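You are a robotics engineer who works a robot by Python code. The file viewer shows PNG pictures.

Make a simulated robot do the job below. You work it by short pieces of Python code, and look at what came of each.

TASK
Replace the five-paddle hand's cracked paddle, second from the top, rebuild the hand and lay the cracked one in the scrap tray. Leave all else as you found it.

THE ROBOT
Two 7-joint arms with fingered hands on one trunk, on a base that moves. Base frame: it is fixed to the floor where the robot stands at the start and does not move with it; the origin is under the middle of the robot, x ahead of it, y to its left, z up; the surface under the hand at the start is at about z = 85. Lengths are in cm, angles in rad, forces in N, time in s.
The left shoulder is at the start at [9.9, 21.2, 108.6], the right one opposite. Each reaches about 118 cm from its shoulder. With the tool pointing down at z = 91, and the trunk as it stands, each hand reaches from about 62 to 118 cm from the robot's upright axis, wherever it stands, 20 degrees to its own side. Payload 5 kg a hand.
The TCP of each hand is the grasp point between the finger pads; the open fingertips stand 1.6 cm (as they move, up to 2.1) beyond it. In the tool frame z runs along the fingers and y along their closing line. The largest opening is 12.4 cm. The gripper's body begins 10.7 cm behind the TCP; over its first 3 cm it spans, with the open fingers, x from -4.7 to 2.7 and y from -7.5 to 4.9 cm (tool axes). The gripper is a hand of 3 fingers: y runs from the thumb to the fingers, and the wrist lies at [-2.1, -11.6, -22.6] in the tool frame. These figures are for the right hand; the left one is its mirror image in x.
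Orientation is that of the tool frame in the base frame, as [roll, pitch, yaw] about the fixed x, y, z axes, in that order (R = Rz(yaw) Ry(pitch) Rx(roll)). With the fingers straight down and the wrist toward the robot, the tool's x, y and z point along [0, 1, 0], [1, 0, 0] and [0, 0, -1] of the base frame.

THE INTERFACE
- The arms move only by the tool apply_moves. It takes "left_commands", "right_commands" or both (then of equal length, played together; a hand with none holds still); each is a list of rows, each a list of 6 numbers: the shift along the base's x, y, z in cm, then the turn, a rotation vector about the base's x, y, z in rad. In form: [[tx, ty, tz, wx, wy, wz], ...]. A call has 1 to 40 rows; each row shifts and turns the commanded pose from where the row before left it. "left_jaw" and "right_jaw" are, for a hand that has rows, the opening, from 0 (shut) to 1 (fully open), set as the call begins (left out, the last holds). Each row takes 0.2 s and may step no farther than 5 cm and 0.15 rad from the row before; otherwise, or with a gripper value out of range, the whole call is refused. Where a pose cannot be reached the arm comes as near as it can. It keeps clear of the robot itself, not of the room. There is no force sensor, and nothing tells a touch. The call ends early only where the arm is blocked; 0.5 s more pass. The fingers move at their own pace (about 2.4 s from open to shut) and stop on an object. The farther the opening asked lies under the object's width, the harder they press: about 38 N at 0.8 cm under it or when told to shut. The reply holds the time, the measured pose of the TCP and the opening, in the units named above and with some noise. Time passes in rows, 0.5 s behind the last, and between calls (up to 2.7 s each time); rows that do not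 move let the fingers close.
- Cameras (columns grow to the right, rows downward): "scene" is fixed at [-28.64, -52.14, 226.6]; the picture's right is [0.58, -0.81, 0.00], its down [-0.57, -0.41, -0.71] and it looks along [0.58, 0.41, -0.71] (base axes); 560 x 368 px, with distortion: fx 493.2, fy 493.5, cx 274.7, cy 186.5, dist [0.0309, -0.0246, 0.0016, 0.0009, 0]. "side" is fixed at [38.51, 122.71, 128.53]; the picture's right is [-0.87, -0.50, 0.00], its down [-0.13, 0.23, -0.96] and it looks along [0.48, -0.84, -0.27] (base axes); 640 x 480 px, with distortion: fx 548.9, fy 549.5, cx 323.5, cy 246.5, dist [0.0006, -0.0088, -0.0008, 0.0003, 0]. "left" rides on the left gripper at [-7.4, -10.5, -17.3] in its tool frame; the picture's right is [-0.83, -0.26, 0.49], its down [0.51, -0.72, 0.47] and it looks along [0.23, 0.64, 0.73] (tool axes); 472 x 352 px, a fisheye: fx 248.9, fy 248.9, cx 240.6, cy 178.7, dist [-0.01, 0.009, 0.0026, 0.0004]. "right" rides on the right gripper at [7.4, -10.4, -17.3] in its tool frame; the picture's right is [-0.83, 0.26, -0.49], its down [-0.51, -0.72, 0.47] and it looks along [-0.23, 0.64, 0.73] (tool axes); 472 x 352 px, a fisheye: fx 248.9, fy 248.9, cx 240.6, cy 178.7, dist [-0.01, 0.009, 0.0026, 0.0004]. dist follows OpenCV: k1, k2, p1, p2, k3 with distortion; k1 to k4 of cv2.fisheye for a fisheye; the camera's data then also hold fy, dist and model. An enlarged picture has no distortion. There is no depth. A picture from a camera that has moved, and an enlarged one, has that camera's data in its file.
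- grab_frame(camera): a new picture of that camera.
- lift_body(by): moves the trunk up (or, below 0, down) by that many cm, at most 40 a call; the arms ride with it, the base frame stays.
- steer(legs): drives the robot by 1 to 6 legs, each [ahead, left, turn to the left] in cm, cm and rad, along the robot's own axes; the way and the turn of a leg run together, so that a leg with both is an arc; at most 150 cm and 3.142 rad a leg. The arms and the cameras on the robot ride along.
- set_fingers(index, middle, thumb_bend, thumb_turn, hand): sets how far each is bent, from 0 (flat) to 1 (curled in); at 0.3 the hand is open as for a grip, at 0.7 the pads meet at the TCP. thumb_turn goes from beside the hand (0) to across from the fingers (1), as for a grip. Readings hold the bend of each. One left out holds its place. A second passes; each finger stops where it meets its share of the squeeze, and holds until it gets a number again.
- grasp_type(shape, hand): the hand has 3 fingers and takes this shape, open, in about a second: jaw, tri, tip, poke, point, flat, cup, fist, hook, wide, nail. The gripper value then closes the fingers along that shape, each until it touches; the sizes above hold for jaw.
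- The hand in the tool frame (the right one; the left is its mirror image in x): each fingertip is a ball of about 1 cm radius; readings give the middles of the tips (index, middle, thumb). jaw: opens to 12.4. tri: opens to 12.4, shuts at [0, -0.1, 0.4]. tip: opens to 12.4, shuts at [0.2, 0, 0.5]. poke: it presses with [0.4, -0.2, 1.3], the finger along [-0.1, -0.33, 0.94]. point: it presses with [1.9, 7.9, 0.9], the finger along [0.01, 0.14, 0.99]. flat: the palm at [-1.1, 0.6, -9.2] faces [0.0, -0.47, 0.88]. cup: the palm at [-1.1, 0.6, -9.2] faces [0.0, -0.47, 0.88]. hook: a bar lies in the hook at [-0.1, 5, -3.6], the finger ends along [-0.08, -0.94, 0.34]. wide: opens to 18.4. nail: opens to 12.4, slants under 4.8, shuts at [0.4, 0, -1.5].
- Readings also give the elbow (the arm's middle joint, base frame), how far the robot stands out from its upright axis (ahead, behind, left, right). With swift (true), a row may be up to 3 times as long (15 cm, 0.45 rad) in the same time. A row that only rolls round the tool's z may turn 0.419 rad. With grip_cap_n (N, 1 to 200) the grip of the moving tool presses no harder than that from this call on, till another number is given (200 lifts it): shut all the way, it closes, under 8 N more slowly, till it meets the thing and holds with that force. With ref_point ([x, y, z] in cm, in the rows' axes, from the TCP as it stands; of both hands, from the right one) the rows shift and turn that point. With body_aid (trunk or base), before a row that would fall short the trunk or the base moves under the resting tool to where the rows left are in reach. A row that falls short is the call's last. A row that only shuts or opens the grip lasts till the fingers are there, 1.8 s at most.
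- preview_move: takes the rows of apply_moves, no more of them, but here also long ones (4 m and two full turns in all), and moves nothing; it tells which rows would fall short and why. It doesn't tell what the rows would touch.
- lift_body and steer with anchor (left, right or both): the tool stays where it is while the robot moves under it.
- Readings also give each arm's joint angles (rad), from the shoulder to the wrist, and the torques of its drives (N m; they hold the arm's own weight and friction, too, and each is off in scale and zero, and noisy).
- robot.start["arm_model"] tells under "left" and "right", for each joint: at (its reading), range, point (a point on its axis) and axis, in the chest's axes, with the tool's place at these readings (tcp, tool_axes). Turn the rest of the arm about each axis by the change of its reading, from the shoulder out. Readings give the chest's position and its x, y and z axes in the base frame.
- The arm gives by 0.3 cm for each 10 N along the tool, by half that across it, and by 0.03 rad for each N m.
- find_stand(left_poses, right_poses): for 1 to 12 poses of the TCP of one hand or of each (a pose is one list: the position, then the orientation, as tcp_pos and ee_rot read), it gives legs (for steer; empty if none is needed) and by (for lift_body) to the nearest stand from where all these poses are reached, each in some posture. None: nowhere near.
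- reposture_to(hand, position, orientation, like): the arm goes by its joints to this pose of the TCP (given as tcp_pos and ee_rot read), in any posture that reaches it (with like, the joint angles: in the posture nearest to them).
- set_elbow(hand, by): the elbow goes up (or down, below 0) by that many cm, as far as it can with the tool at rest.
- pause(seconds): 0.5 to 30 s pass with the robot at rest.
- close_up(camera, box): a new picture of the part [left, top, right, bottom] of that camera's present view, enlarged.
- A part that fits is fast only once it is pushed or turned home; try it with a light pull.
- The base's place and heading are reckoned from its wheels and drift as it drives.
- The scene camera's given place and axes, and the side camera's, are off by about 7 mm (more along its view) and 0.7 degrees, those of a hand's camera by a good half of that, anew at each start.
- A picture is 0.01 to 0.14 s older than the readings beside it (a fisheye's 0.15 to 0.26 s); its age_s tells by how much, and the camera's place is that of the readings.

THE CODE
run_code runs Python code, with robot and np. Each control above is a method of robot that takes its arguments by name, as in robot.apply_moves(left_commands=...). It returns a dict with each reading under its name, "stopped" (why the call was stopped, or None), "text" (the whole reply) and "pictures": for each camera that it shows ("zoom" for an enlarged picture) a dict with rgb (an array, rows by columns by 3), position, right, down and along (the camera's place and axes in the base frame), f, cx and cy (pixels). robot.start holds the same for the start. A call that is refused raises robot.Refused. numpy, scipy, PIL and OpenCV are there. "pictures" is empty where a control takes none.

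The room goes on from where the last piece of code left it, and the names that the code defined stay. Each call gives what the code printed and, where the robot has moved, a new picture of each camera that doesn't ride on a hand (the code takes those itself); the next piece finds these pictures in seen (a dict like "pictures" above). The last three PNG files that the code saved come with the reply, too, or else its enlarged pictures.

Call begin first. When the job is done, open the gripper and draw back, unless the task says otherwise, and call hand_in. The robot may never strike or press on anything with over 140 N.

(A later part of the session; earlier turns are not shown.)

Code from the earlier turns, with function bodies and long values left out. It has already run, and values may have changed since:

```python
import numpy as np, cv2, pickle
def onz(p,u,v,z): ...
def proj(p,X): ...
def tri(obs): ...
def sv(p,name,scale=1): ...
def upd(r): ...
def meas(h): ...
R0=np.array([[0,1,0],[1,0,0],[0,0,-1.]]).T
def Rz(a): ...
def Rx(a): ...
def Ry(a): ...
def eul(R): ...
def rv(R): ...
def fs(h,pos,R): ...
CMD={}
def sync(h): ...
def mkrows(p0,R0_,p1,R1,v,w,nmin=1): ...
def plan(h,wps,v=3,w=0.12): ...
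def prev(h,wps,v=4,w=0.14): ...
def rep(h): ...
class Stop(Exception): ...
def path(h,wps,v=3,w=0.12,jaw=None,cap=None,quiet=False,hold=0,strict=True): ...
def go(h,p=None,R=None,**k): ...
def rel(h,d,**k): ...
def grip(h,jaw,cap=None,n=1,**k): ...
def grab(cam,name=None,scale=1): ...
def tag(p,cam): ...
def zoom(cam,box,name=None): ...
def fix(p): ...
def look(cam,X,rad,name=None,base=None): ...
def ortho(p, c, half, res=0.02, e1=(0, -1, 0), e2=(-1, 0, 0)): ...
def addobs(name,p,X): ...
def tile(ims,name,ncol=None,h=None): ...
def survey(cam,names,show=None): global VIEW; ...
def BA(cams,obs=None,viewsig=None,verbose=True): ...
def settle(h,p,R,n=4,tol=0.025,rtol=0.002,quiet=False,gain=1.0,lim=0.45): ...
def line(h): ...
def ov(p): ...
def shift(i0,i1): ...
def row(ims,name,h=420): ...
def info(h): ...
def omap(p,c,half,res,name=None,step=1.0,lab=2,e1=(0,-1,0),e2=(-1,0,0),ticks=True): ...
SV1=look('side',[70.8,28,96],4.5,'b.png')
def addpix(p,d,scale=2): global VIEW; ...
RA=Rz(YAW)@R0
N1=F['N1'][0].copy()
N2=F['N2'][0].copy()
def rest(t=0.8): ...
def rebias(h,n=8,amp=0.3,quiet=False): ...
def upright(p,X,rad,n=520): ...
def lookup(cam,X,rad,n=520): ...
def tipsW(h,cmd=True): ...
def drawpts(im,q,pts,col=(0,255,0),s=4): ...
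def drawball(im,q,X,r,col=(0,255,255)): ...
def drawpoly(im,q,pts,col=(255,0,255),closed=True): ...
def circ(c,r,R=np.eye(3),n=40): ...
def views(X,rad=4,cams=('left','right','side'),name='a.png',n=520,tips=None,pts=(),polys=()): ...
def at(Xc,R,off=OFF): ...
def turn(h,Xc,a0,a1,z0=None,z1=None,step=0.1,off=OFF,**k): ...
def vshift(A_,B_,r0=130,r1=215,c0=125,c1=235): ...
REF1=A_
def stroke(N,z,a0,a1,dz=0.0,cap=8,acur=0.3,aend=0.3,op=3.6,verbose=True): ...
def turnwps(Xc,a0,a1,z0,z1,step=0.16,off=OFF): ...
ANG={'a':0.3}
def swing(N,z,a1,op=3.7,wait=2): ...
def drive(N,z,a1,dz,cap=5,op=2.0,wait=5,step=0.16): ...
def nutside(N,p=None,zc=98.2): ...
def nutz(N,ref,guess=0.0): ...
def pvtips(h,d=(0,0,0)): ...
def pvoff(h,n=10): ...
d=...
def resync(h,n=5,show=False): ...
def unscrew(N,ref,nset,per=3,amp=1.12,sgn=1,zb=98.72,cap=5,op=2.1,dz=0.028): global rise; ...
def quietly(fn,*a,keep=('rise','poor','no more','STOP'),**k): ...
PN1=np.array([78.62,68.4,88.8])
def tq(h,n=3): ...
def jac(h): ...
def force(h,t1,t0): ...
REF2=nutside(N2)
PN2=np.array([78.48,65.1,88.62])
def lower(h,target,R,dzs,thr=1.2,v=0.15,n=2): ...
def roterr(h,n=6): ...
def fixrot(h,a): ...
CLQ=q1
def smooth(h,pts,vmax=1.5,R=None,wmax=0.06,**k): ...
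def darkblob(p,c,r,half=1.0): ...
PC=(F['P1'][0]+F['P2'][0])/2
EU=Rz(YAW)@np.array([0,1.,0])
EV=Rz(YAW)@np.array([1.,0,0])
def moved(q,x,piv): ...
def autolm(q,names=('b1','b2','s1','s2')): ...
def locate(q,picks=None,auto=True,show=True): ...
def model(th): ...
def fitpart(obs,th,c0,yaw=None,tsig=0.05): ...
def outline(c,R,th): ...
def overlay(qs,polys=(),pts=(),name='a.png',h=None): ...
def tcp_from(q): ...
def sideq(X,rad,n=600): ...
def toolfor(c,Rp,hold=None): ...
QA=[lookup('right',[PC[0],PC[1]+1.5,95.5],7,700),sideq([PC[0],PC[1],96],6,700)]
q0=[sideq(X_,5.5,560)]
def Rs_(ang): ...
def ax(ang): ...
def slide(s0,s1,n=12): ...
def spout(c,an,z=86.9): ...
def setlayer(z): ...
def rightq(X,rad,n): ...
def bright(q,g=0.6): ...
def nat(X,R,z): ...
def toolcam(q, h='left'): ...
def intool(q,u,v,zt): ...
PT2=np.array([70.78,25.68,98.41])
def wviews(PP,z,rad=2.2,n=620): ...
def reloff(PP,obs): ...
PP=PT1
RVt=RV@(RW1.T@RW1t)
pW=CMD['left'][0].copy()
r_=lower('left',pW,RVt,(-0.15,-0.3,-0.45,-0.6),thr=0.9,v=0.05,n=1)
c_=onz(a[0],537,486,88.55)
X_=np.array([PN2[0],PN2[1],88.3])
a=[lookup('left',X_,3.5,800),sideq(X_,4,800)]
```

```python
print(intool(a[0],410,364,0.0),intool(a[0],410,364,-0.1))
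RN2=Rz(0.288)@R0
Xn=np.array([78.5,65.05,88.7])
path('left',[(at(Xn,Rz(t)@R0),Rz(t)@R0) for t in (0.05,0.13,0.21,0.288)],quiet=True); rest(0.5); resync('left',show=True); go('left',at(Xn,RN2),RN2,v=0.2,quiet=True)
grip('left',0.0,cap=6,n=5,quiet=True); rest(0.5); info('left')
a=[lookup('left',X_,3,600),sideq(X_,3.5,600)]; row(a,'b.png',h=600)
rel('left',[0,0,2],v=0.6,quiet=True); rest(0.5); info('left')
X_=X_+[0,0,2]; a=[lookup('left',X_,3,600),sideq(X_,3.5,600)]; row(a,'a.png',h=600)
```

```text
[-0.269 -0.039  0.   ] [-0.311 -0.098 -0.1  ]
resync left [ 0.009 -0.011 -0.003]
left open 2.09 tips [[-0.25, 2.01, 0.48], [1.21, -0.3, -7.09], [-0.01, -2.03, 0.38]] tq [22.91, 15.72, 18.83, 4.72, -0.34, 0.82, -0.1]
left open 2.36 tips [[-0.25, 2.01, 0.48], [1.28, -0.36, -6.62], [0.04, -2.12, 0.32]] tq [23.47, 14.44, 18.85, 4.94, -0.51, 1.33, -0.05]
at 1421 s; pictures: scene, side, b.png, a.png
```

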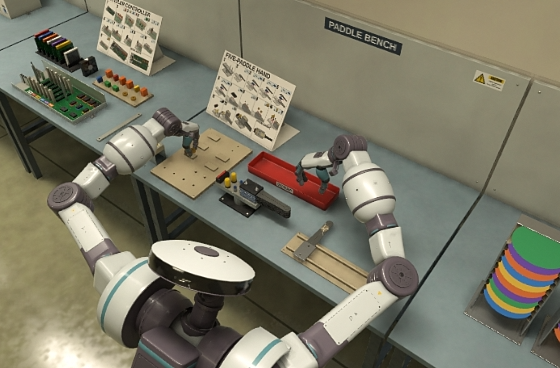

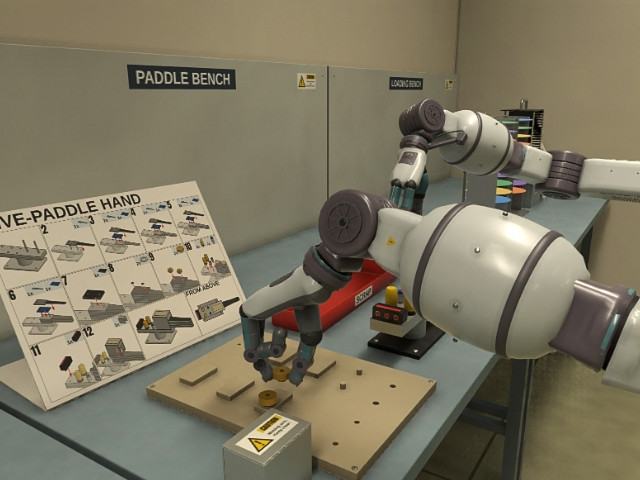

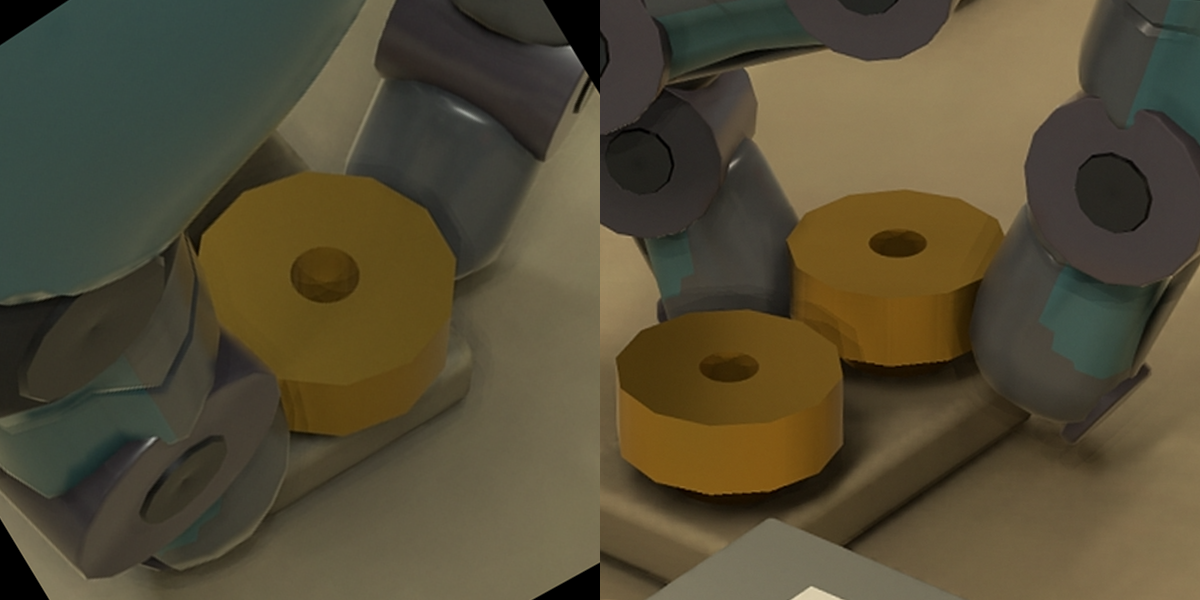

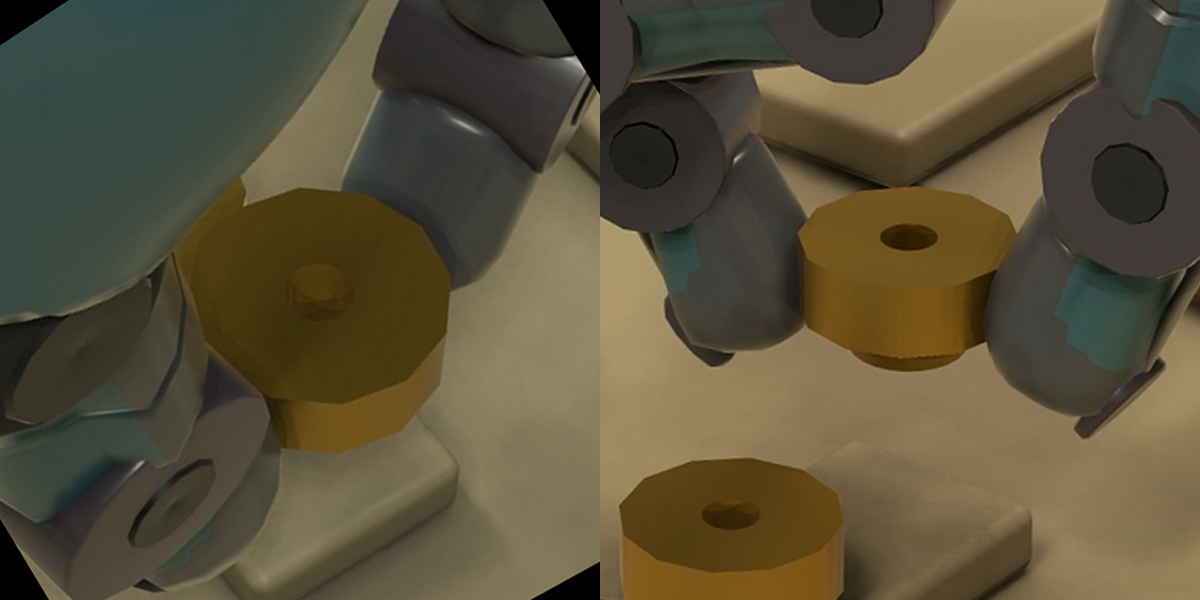

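```python
PP=PT2; OFFN=np.array([-0.25,-0.04,0])
smooth('left',[[77,56,102.0],at([PP[0],PP[1],102],RN2,OFFN),at([PP[0],PP[1],100.2],RN2,OFFN)],vmax=2.2,R=RN2,quiet=True); rest(0.6); resync('left',show=True); info('left')
a=wviews(PP,99.0,rad=2.4)
```

```text
resync left [ 0.018 -0.095 -0.047]
left open 2.37 tips [[-0.25, 2.01, 0.48], [1.28, -0.36, -6.62], [0.04, -2.12, 0.32]] tq [28.41, 4.77, 16.24, 1.66, -1.14, 0.61, -0.04]
at 1429 s; pictures: scene, side, a.png
```

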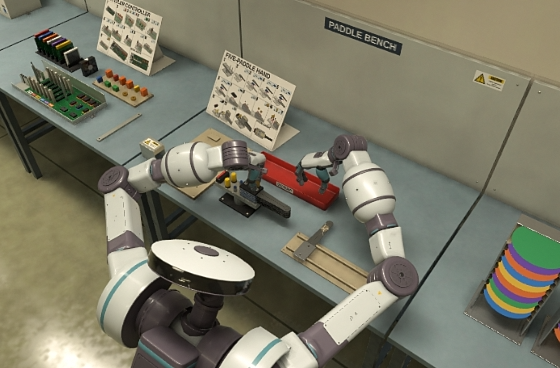

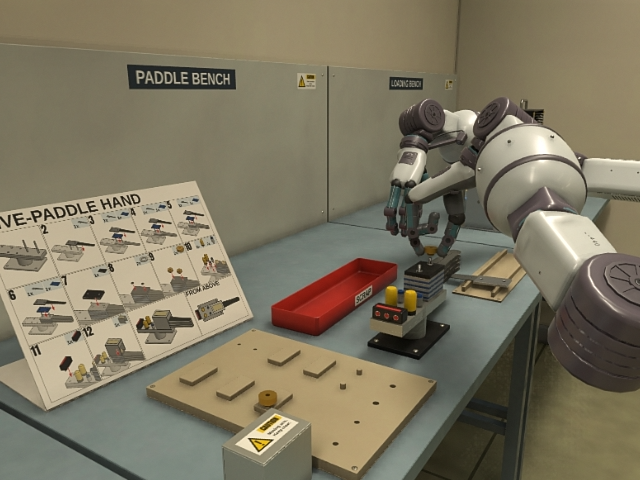

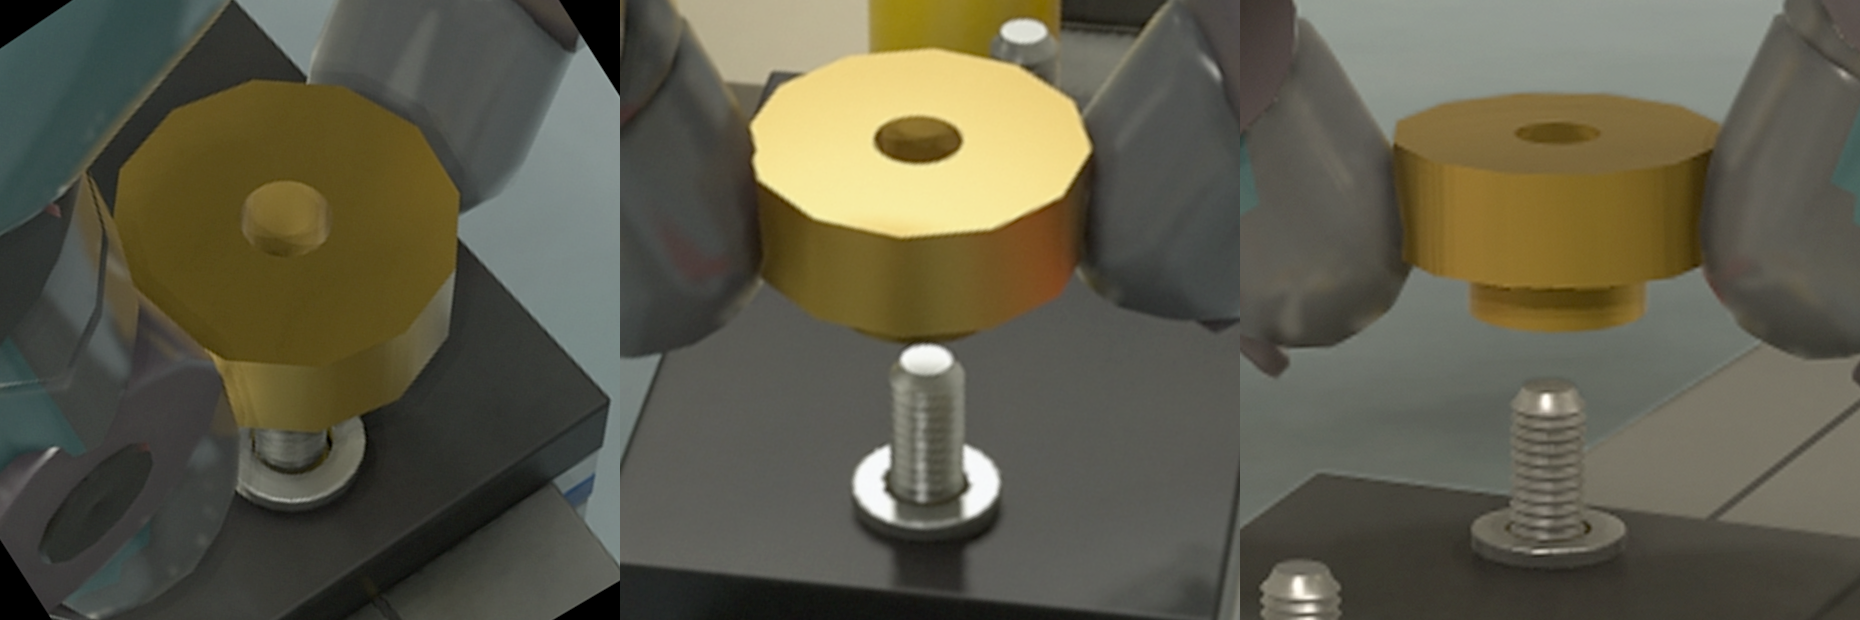

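```python
def tipfromwasher(q,PP,uv,dz=1.18):
    e=np.ravel(proj(q,PP))[:2]-np.ravel(proj(q,PP-[0,0,dz]))[:2]; return tuple(np.array(uv)+e)
d_=reloff(PP,[(a[0],(286,218),tipfromwasher(a[0],PP,(290,441))),(a[1],(298,139),(306,360)),(a[2],(318,132),(308,385))])
NH=1.40
pN=CMD['left'][0]-[d_[0],d_[1]+0.02,0]+[0,0,NH-d_[2]]
print(pN)
go('left',pN+[0,0,0.12],RN2,v=0.1,quiet=True); rest(0.6)
a=wviews(PP,98.8,rad=2.2)
```

```text
offset [-0.06  -0.023  2.041] resid px [-0.435  0.939 -0.381 -0.174 -1.289 -0.444] tip px [array([309.5  , 350.742]), array([306.632, 358.653]), array([305.633, 384.305])]
[70.825 25.839 99.513]
at 1431 s; pictures: scene, side, a.png
```

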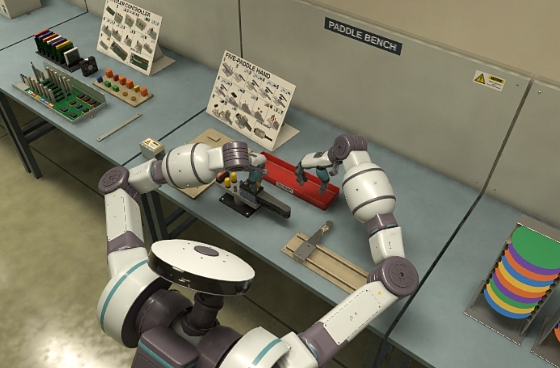

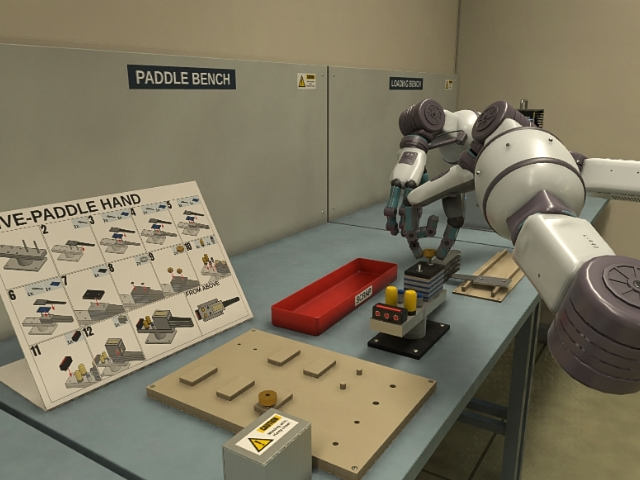

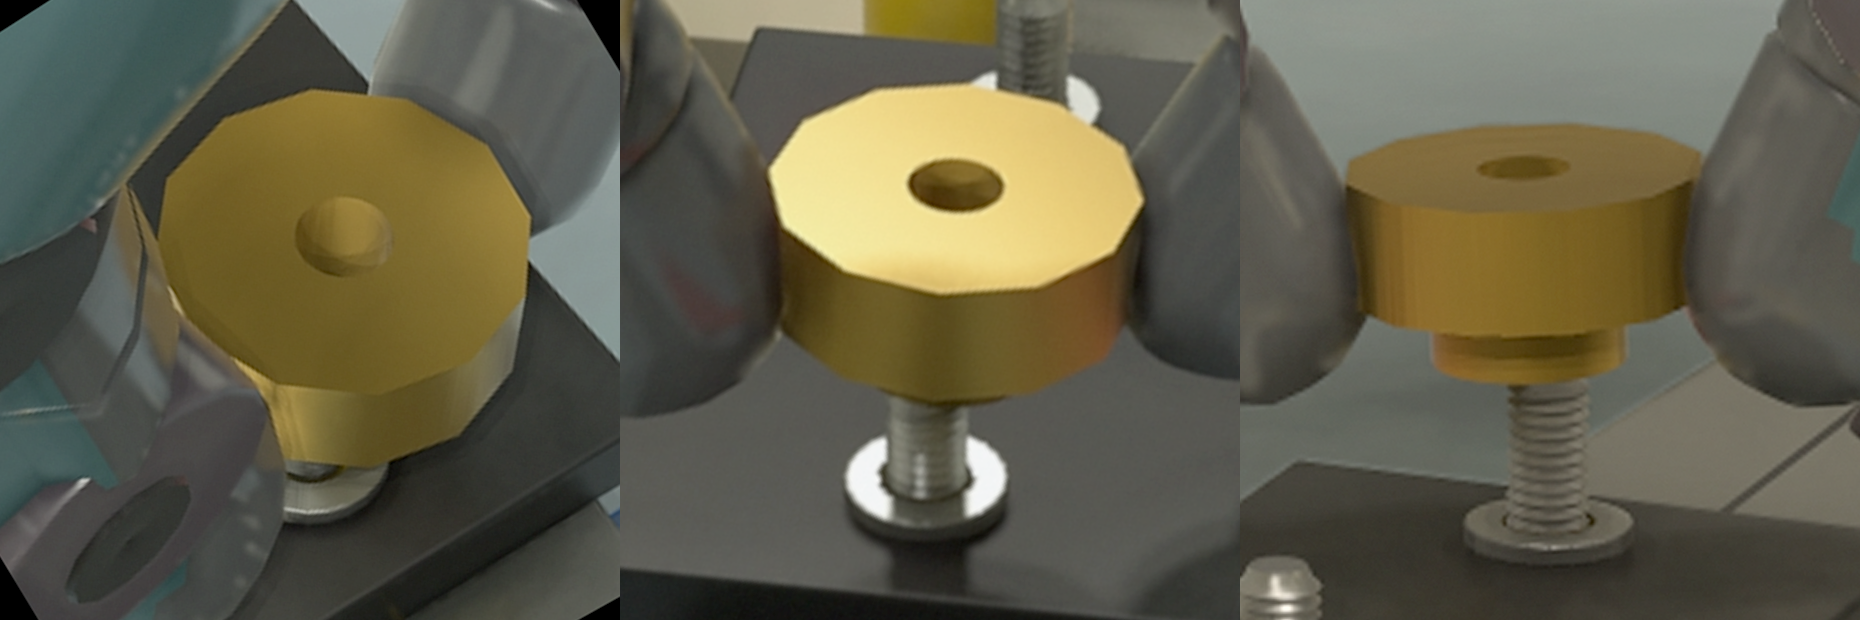

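```python
d_=reloff(PP,[(a[0],(344,236),tipfromwasher(a[0],PP,(308,450))),(a[1],(336,185),tipfromwasher(a[1],PP,(307,478))),(a[2],(284,167),tipfromwasher(a[2],PP,(309,522)))])
print(CMD['left'][0],meas('left')[0],pvoff('left',4).mean(0))
rel('left',[-(d_[0]-0.03),-(d_[1]+0.02),0],v=0.05,quiet=True); rest(0.6)
a=wviews(PP,98.8,rad=2.2)
```

```text
offset [ 0.228 -0.079  1.423] resid px [-2.519  2.604  1.884  0.129 -1.396 -1.784] tip px [array([309.5  , 339.927]), array([306.361, 339.926]), array([305.279, 364.113])]
[70.825 25.839 99.633] [71.09 25.75 99.65] [-0.013  0.033 -0.04 ]
at 1433 s; pictures: scene, side, a.png
```

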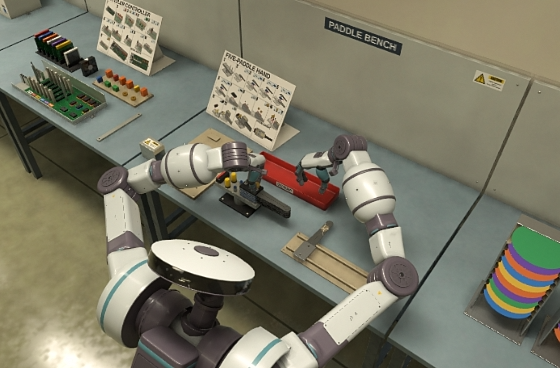

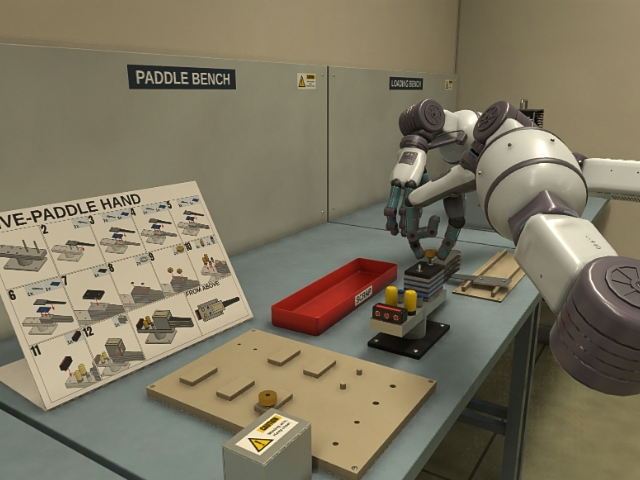

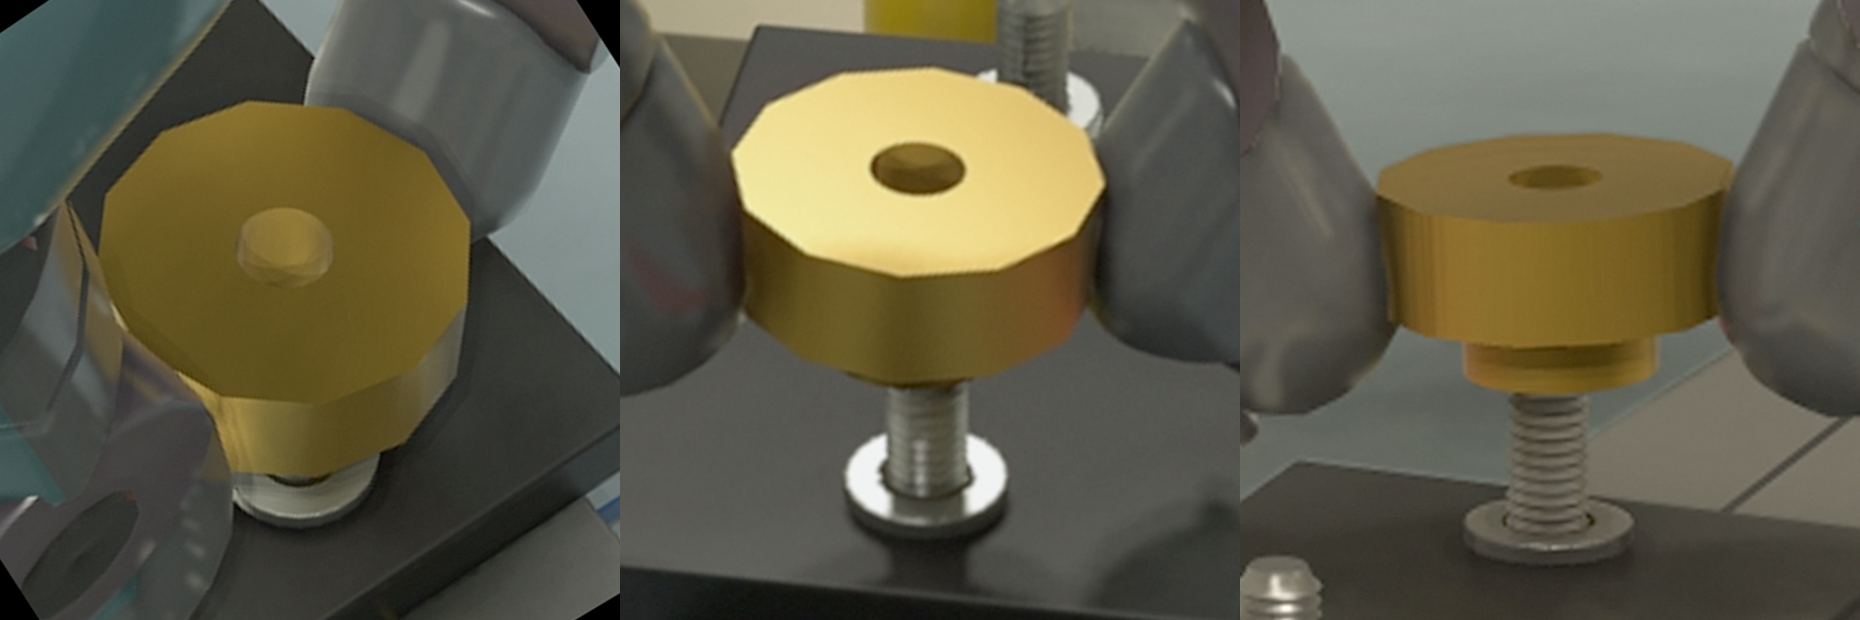

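```python
d_=reloff(PP,[(a[0],(285,247),tipfromwasher(a[0],PP,(299,453))),(a[1],(298,168),tipfromwasher(a[1],PP,(307,478))),(a[2],(316,177),tipfromwasher(a[2],PP,(309,522)))])
pN=CMD['left'][0]+[-0.5*d_[0],-0.7*(d_[1]+0.02),0]
r_=lower('left',pN,RN2,(-0.15,-0.35,-0.55,-0.75,-0.9),thr=1.3,v=0.07,n=1); print(r_,CMD['left'][0]); info('left')
a=wviews(PP,98.4,rad=2.2)
```

```text
offset [-0.07   0.085  1.421] resid px [-1.866 -0.059  0.388  2.052 -0.827 -1.777] tip px [array([309.5 , 340.12]), array([306.362, 339.912]), array([305.279, 364.113])]
dz -0.15 F [ 0.364 -0.003  1.696] meas z 99.5
-0.15 [70.662 25.824 99.483]
left open 2.23 tips [[-0.25, 2.01, 0.48], [1.15, -0.34, -6.56], [0.04, -2.12, 0.32]] tq [26.97, 5.01, 15.67, 2.15, -0.93, 0.63, -0.15]
at 1435 s; pictures: scene, side, a.png
```

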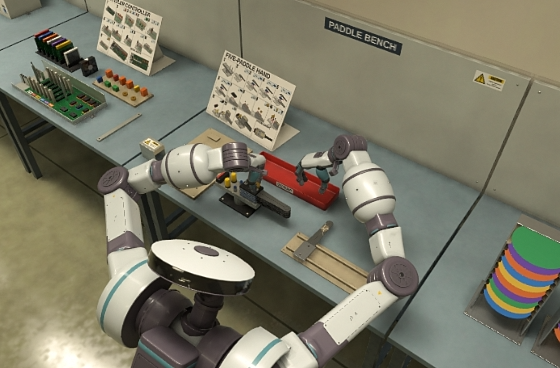

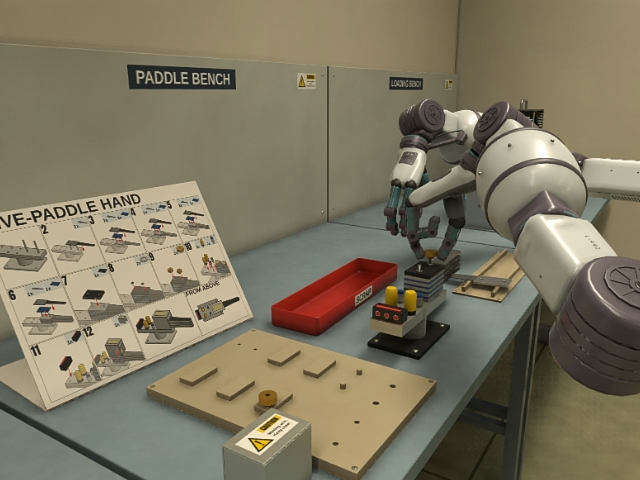

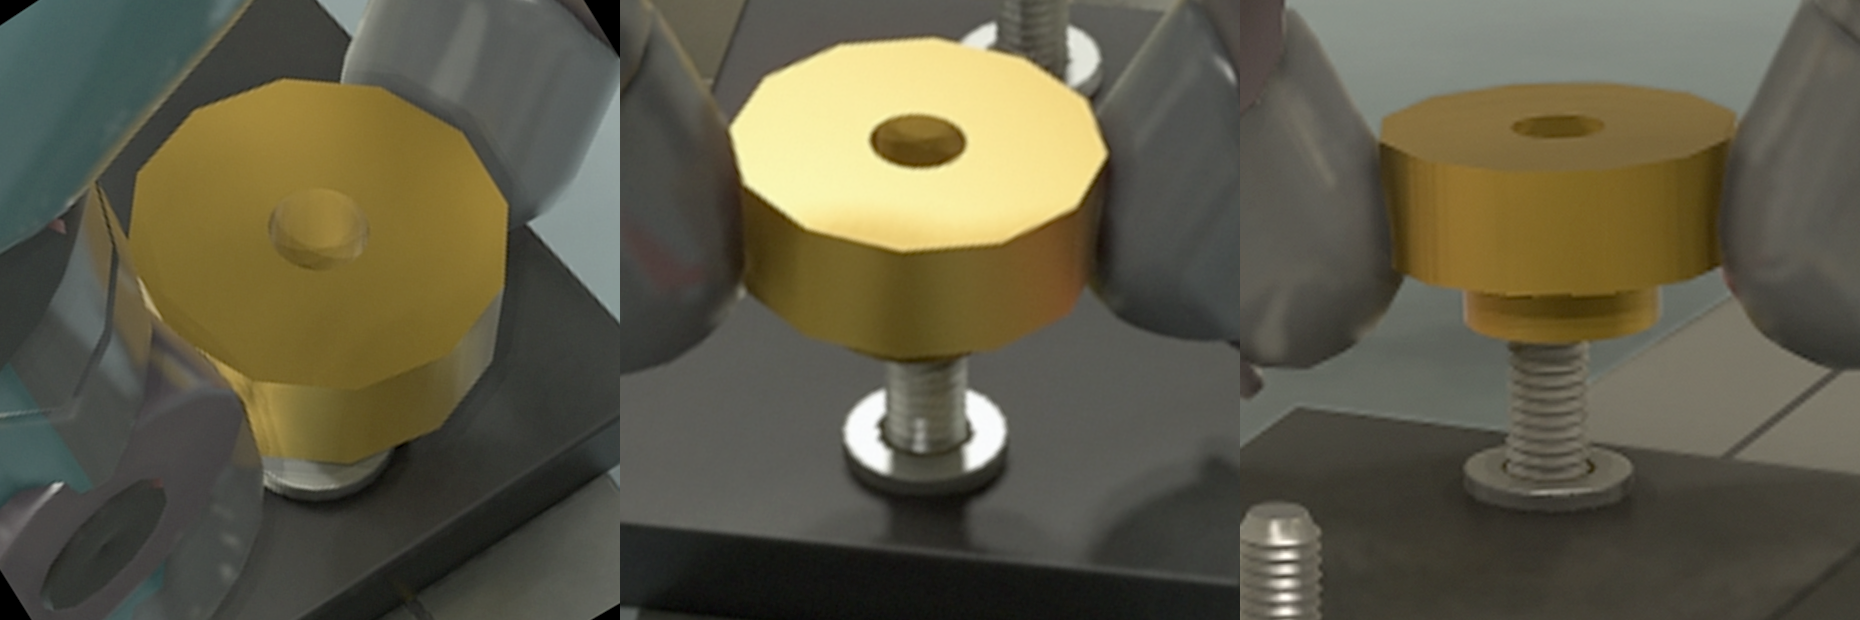

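```python
rel('left',[0.08,0.0,0.03],v=0.04,quiet=True); T1=tq('left',1)
a0=wviews(PP,98.4,rad=2.2); row([bright(q,0.7) for q in a0],'b.png',h=620)
pN=CMD['left'][0].copy()
r_=lower('left',pN,RN2,(-0.15,-0.35,-0.55,-0.7),thr=1.3,v=0.07,n=1); print(r_,CMD['left'][0]); info('left')
a=wviews(PP,98.4,rad=2.2)
```

```text
dz -0.15 F [ 0.414  0.106 -0.281] meas z 99.31
dz -0.35 F [ 0.641  0.106 -0.182] meas z 99.19
dz -0.55 F [0.018 0.096 0.173] meas z 98.97
dz -0.7 F [0.214 0.758 0.421] meas z 98.78
None [70.742 25.824 98.813]
left open 2.31 tips [[-0.25, 2.01, 0.48], [1.15, -0.34, -6.56], [-0.13, -2.14, 0.3]] tq [27.67, 4.85, 16.08, 2.58, -1.06, 0.79, -0.04]
at 1441 s; pictures: scene, side, b.png, a.png
```

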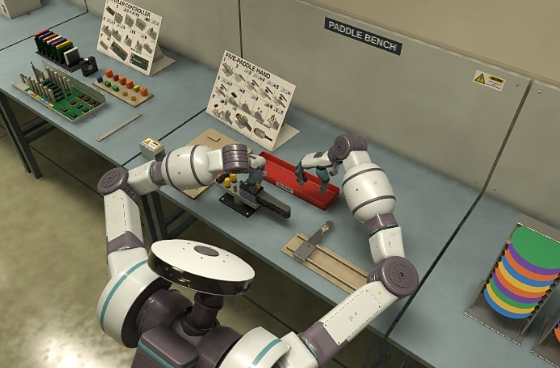

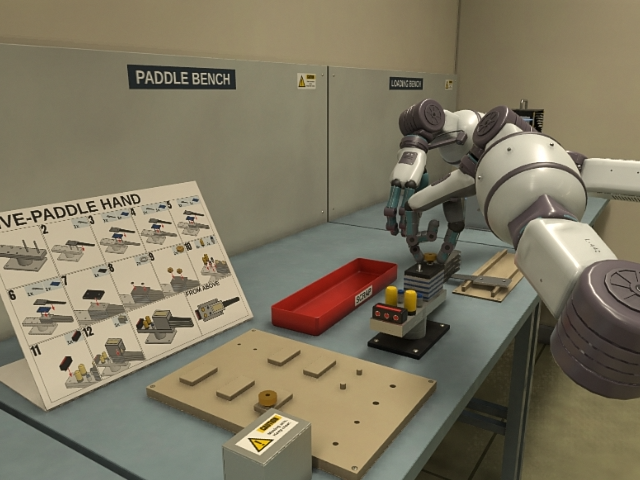

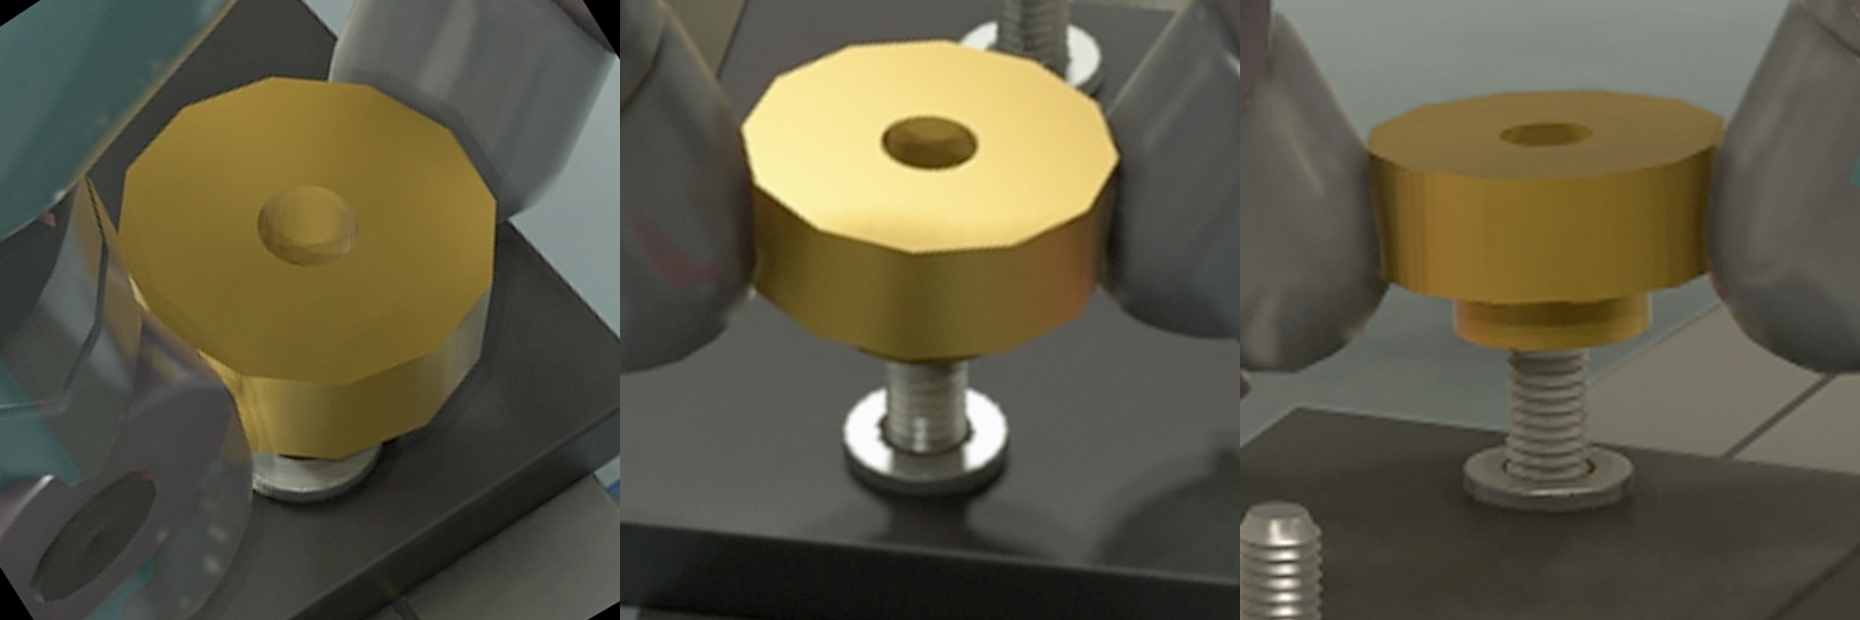

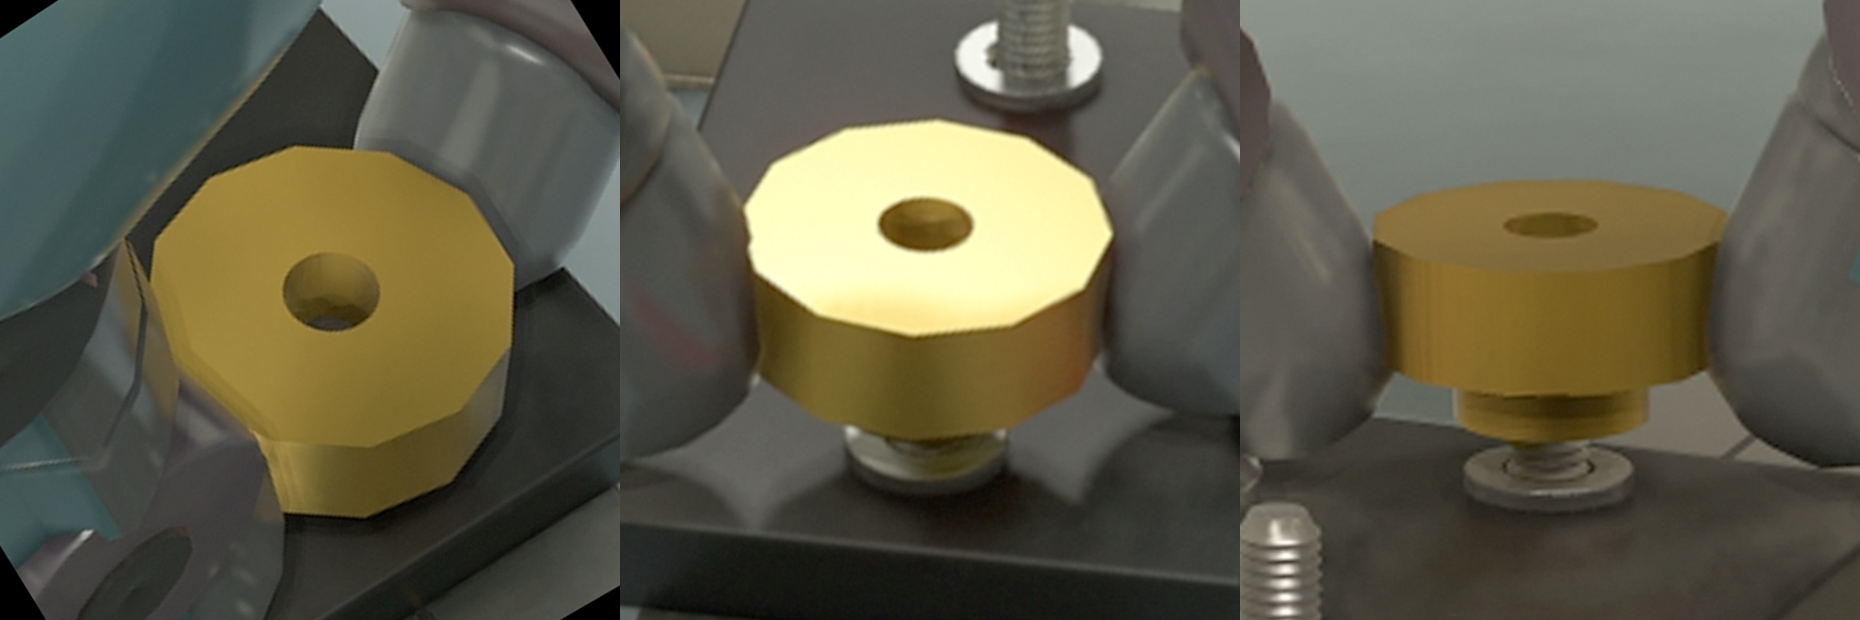

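```python
pN=CMD['left'][0].copy()
r_=lower('left',pN,RN2,(-0.07,-0.14),thr=1.2,v=0.05,n=1); print(r_,CMD['left'][0])
print('rise',nutz(N2,REF2,0.38)[:2])
ANG['a']=0.33; z_=CMD['left'][0][2]
path('left',turnwps(N2,0.33,-1.12,z_,z_-0.03,0.16),w=0.4,quiet=True); ANG['a']=-1.12; info('left')
swing(N2,z_-0.03,0.3); rest(0.5)
rise,s_,im=nutz(N2,REF2,0.36); print('rise',rise,s_)
a=wviews(PP,98.2,rad=2.2)
```

```text
dz -0.07 F [ 0.708 -0.274  2.395] meas z 98.75
-0.07 [70.742 25.824 98.743]
rise (np.float32(0.497), 0.83)
left open 2.1 tips [[-0.25, 2.01, 0.48], [1.15, -0.37, -7.07], [-0.02, -2.08, 0.36]] tq [28.74, 7.35, 16.57, 3.81, 0.64, 0.83, -0.05]
rise 0.389 0.83
at 1449 s; pictures: scene, side, a.png
```

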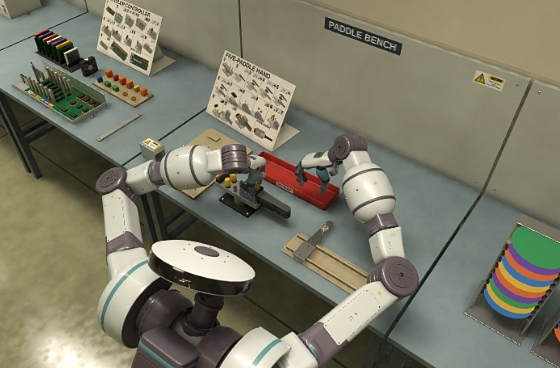

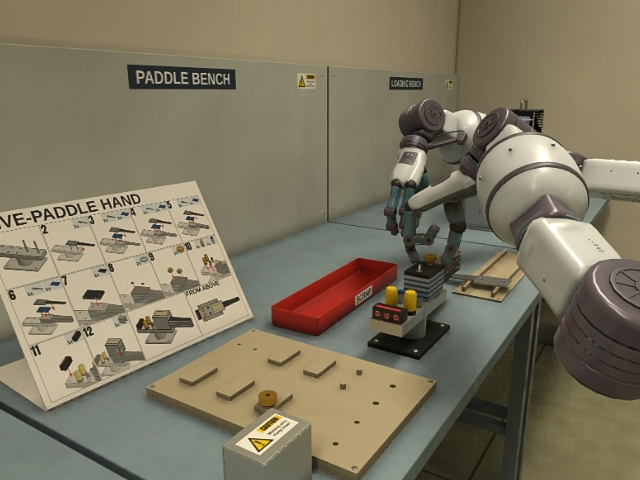

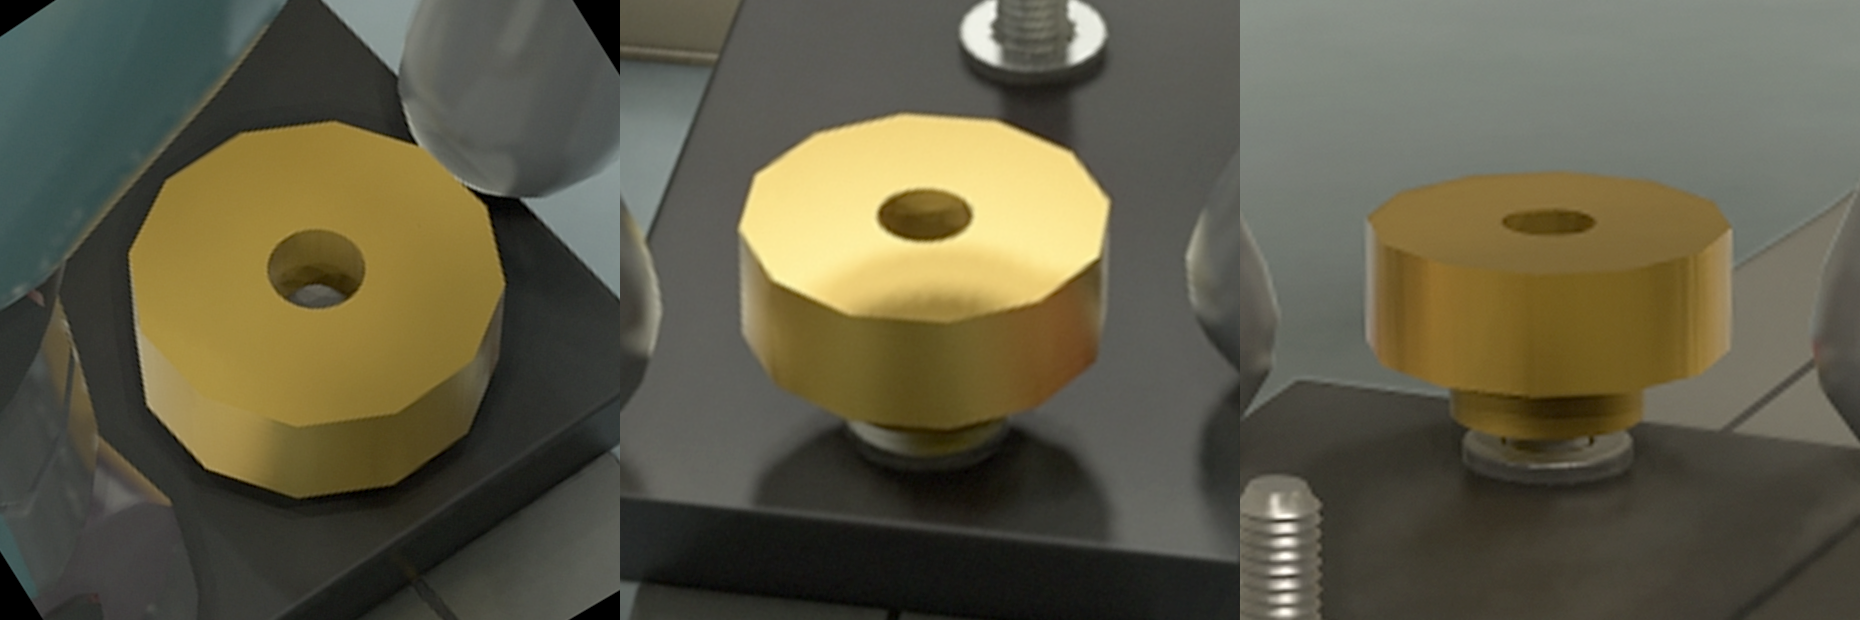

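```python
cur=nutside(N2,zc=98.2)
print(REF2.shape,cur.shape)
o=np.hstack([REF2,cur,REF1]); o=(255*(o/255.)**0.6).astype(np.uint8)
o=cv2.resize(o,None,fx=1.7,fy=1.7,interpolation=cv2.INTER_CUBIC)
for z in np.arange(96.4,99.0,0.2):
    y=int((200+(98.2-z)*100)*1.7); cv2.putText(o,'%.1f'%z,(0,y+3),0,0.4,(0,255,255),1,cv2.LINE_AA)
    for x in range(40,o.shape[1],60): cv2.line(o,(x,y),(x+3,y),(0,255,255),1)
sv(o,'a.png')
for k in ['S','SV1','W3','W4','X1','X2','q0','q1','C1','A_','B_','g0','g1','s0','s1','B1','B2','CLQ','K1','K2','QA','M1','M2','M3','M4','sc0','sc1','sc2']:
    v=globals()[k]
    def d(v):
        if isinstance(v,dict): return ('pic',v.get('cam'),v['rgb'].shape,np.round(v['position'],0).tolist(),round(float(v['f']))) if 'rgb' in v else {kk:d(vv) for kk,vv in list(v.items())[:6]}
        if isinstance(v,(list,tuple)): return [d(i) for i in v[:6]]
        if isinstance(v,np.ndarray): return v.shape
        return type(v).__name__
    print(k,d(v))
```

```text
(401, 361, 3) (401, 361, 3)
S ('pic', None, (368, 560, 3), [-29.0, -52.0, 227.0], 493)
SV1 ('pic', 'side', (480, 640, 3), [38.0, 122.0, 129.0], 5619)
W3 ('pic', 'left', (472, 472, 3), [69.0, 29.0, 120.0], 491)
W4 ('pic', 'left', (472, 472, 3), [60.0, 42.0, 121.0], 784)
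X1 ('pic', 'right', (472, 472, 3), [74.0, -2.0, 120.0], 1164)
X2 ('pic', 'right', (472, 472, 3), [61.0, 24.0, 124.0], 616)
q0 [('pic', 'side', (560, 560, 3), [38.0, 123.0, 129.0], 5355), ('pic', 'side', (560, 560, 3), [38.0, 123.0, 129.0], 5355), ('pic', 'side', (560, 560, 3), [38.0, 123.0, 129.0], 5355)]
q1 [('pic', 'right', (520, 520, 3), [74.0, -2.0, 116.0], 1703), ('pic', 'right', (520, 520, 3), [74.0, -2.0, 116.0], 1702), ('pic', 'right', (520, 520, 3), [74.0, -2.0, 116.0], 1703)]
C1 (3,)
A_ (401, 361, 3)
B_ (401, 361, 3)
g0 ('pic', 'left', (472, 472, 3), [60.0, 24.0, 116.0], 1372)
g1 ('pic', 'left', (472, 472, 3), [60.0, 24.0, 117.0], 1372)
s0 (401, 361, 3)
s1 (401, 361, 3)
B1 ('pic', 'left', (472, 472, 3), [62.0, 63.0, 118.0], 432)
B2 ('pic', 'left', (472, 472, 3), [74.0, 69.0, 116.0], 318)
CLQ [('pic', 'left', (600, 600, 3), [60.0, 22.0, 117.0], 1342), ('pic', 'right', (600, 600, 3), [74.0, -2.0, 116.0], 2082), ('pic', 'side', (600, 600, 3), [38.0, 122.0, 129.0], 6263)]
K1 ('pic', 'right', (472, 472, 3), [68.0, -25.0, 118.0], 346)
K2 ('pic', 'right', (472, 472, 3), [59.0, -17.0, 122.0], 360)
QA [('pic', 'right', (700, 700, 3), [61.0, 35.0, 116.0], 1195), ('pic', 'side', (700, 700, 3), [38.0, 123.0, 129.0], 6132)]
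M1 ('pic', 'left', (472, 472, 3), [60.0, 57.0, 118.0], 559)
M2 ('pic', 'left', (472, 472, 3), [52.0, 53.0, 117.0], 863)
M3 ('pic', 'left', (472, 472, 3), [50.0, 53.0, 110.0], 893)
M4 ('pic', 'left', (472, 472, 3), [68.0, 54.0, 112.0], 731)
sc0 (3,)
sc1 (3,)
sc2 (3,)
at 1449 s; pictures: a.png
```

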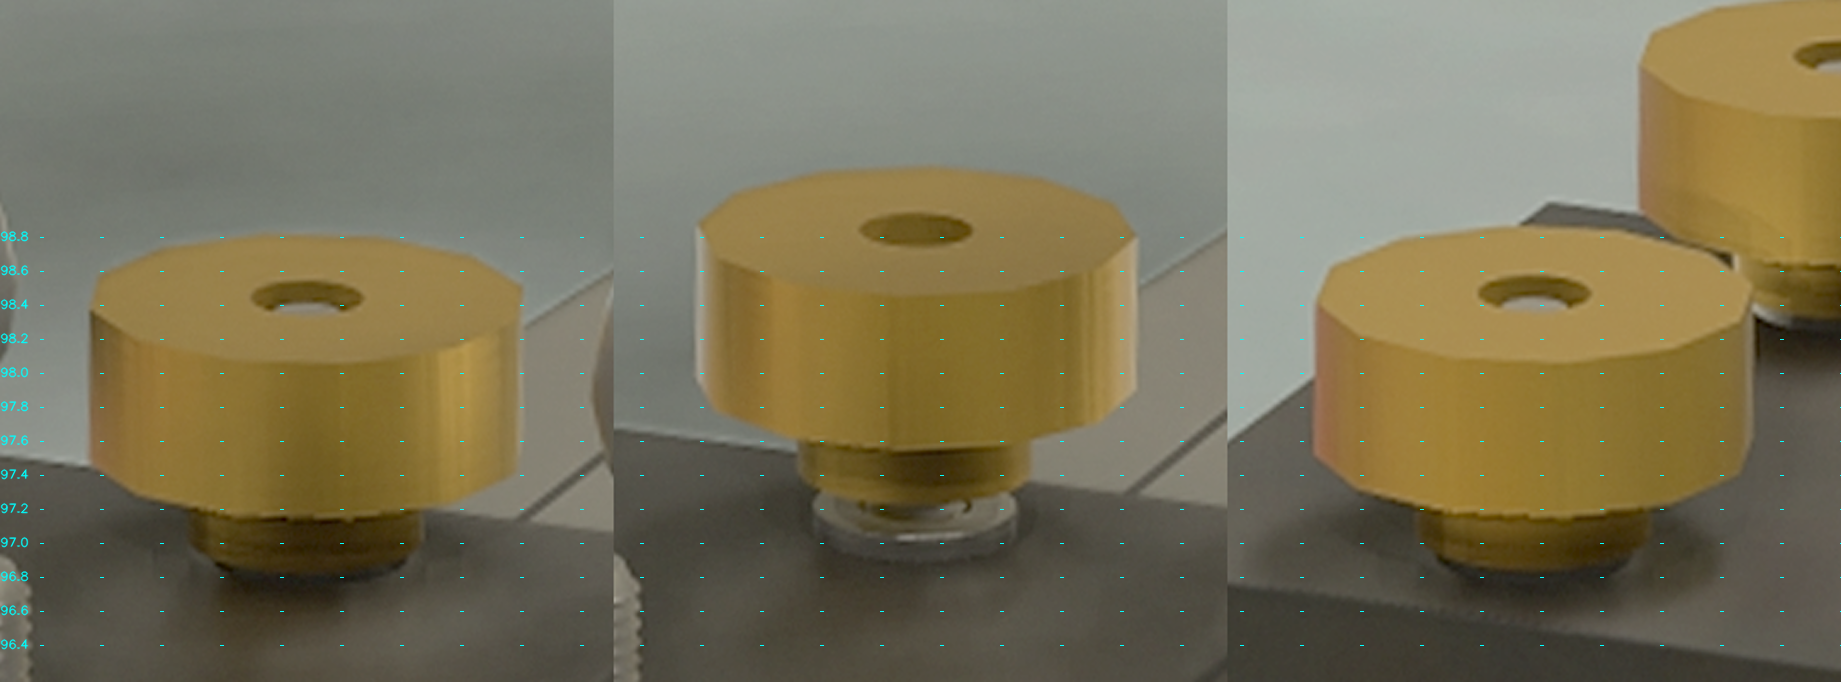

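```python
now=zoom('side',[390,243,470,303])
cf=np.array([PC[0],PC[1],0])+np.array(EU)*(3.72 if EU[1]>0 else -3.72); cf[2]=94.9
ev=np.array(EV)*(-1 if EV[0]>0 else 1)
def rawside(q):
    return q['src'] if 'src' in q else q
ims=[]
for nm,q in [('SV1',SV1),('q0',rawside(q0[0])),('CLQ',rawside(CLQ[2])),('QA',rawside(QA[1])),('now',now)]:
    print(nm,np.round(q['position'],2),np.round(q['along'],4))
    im=omap(q,cf,(1.6,3.9),0.009,e1=ev,e2=(0,0,-1),ticks=False); im=(255*(im/255.)**0.7).astype(np.uint8)
    cv2.putText(im,nm,(5,20),0,0.7,(0,255,255),1,cv2.LINE_AA); ims.append(im)
o=np.hstack(ims).copy(); H_=o.shape[0]
for z in np.arange(91.5,98.6,0.5):
    y=int(H_/2+(94.9-z)/0.009); cv2.putText(o,'%.1f'%z,(0,y+3),0,0.4,(0,255,255),1,cv2.LINE_AA)
    for x in range(40,o.shape[1],60): cv2.line(o,(x,y),(x+3,y),(0,255,255),1)
sv(o,'a.png')
```

```text
SV1 [ 37.96 122.46 129.1 ] [ 0.484 -0.832 -0.272]
q0 [ 37.97 122.42 129.07] [ 0.484 -0.832 -0.272]
CLQ [ 37.96 122.46 129.1 ] [ 0.484 -0.832 -0.272]
QA [ 37.97 122.42 129.07] [ 0.484 -0.832 -0.272]
now [ 37.97 122.42 129.07] [ 0.484 -0.832 -0.272]
at 1449 s; pictures: a.png
```

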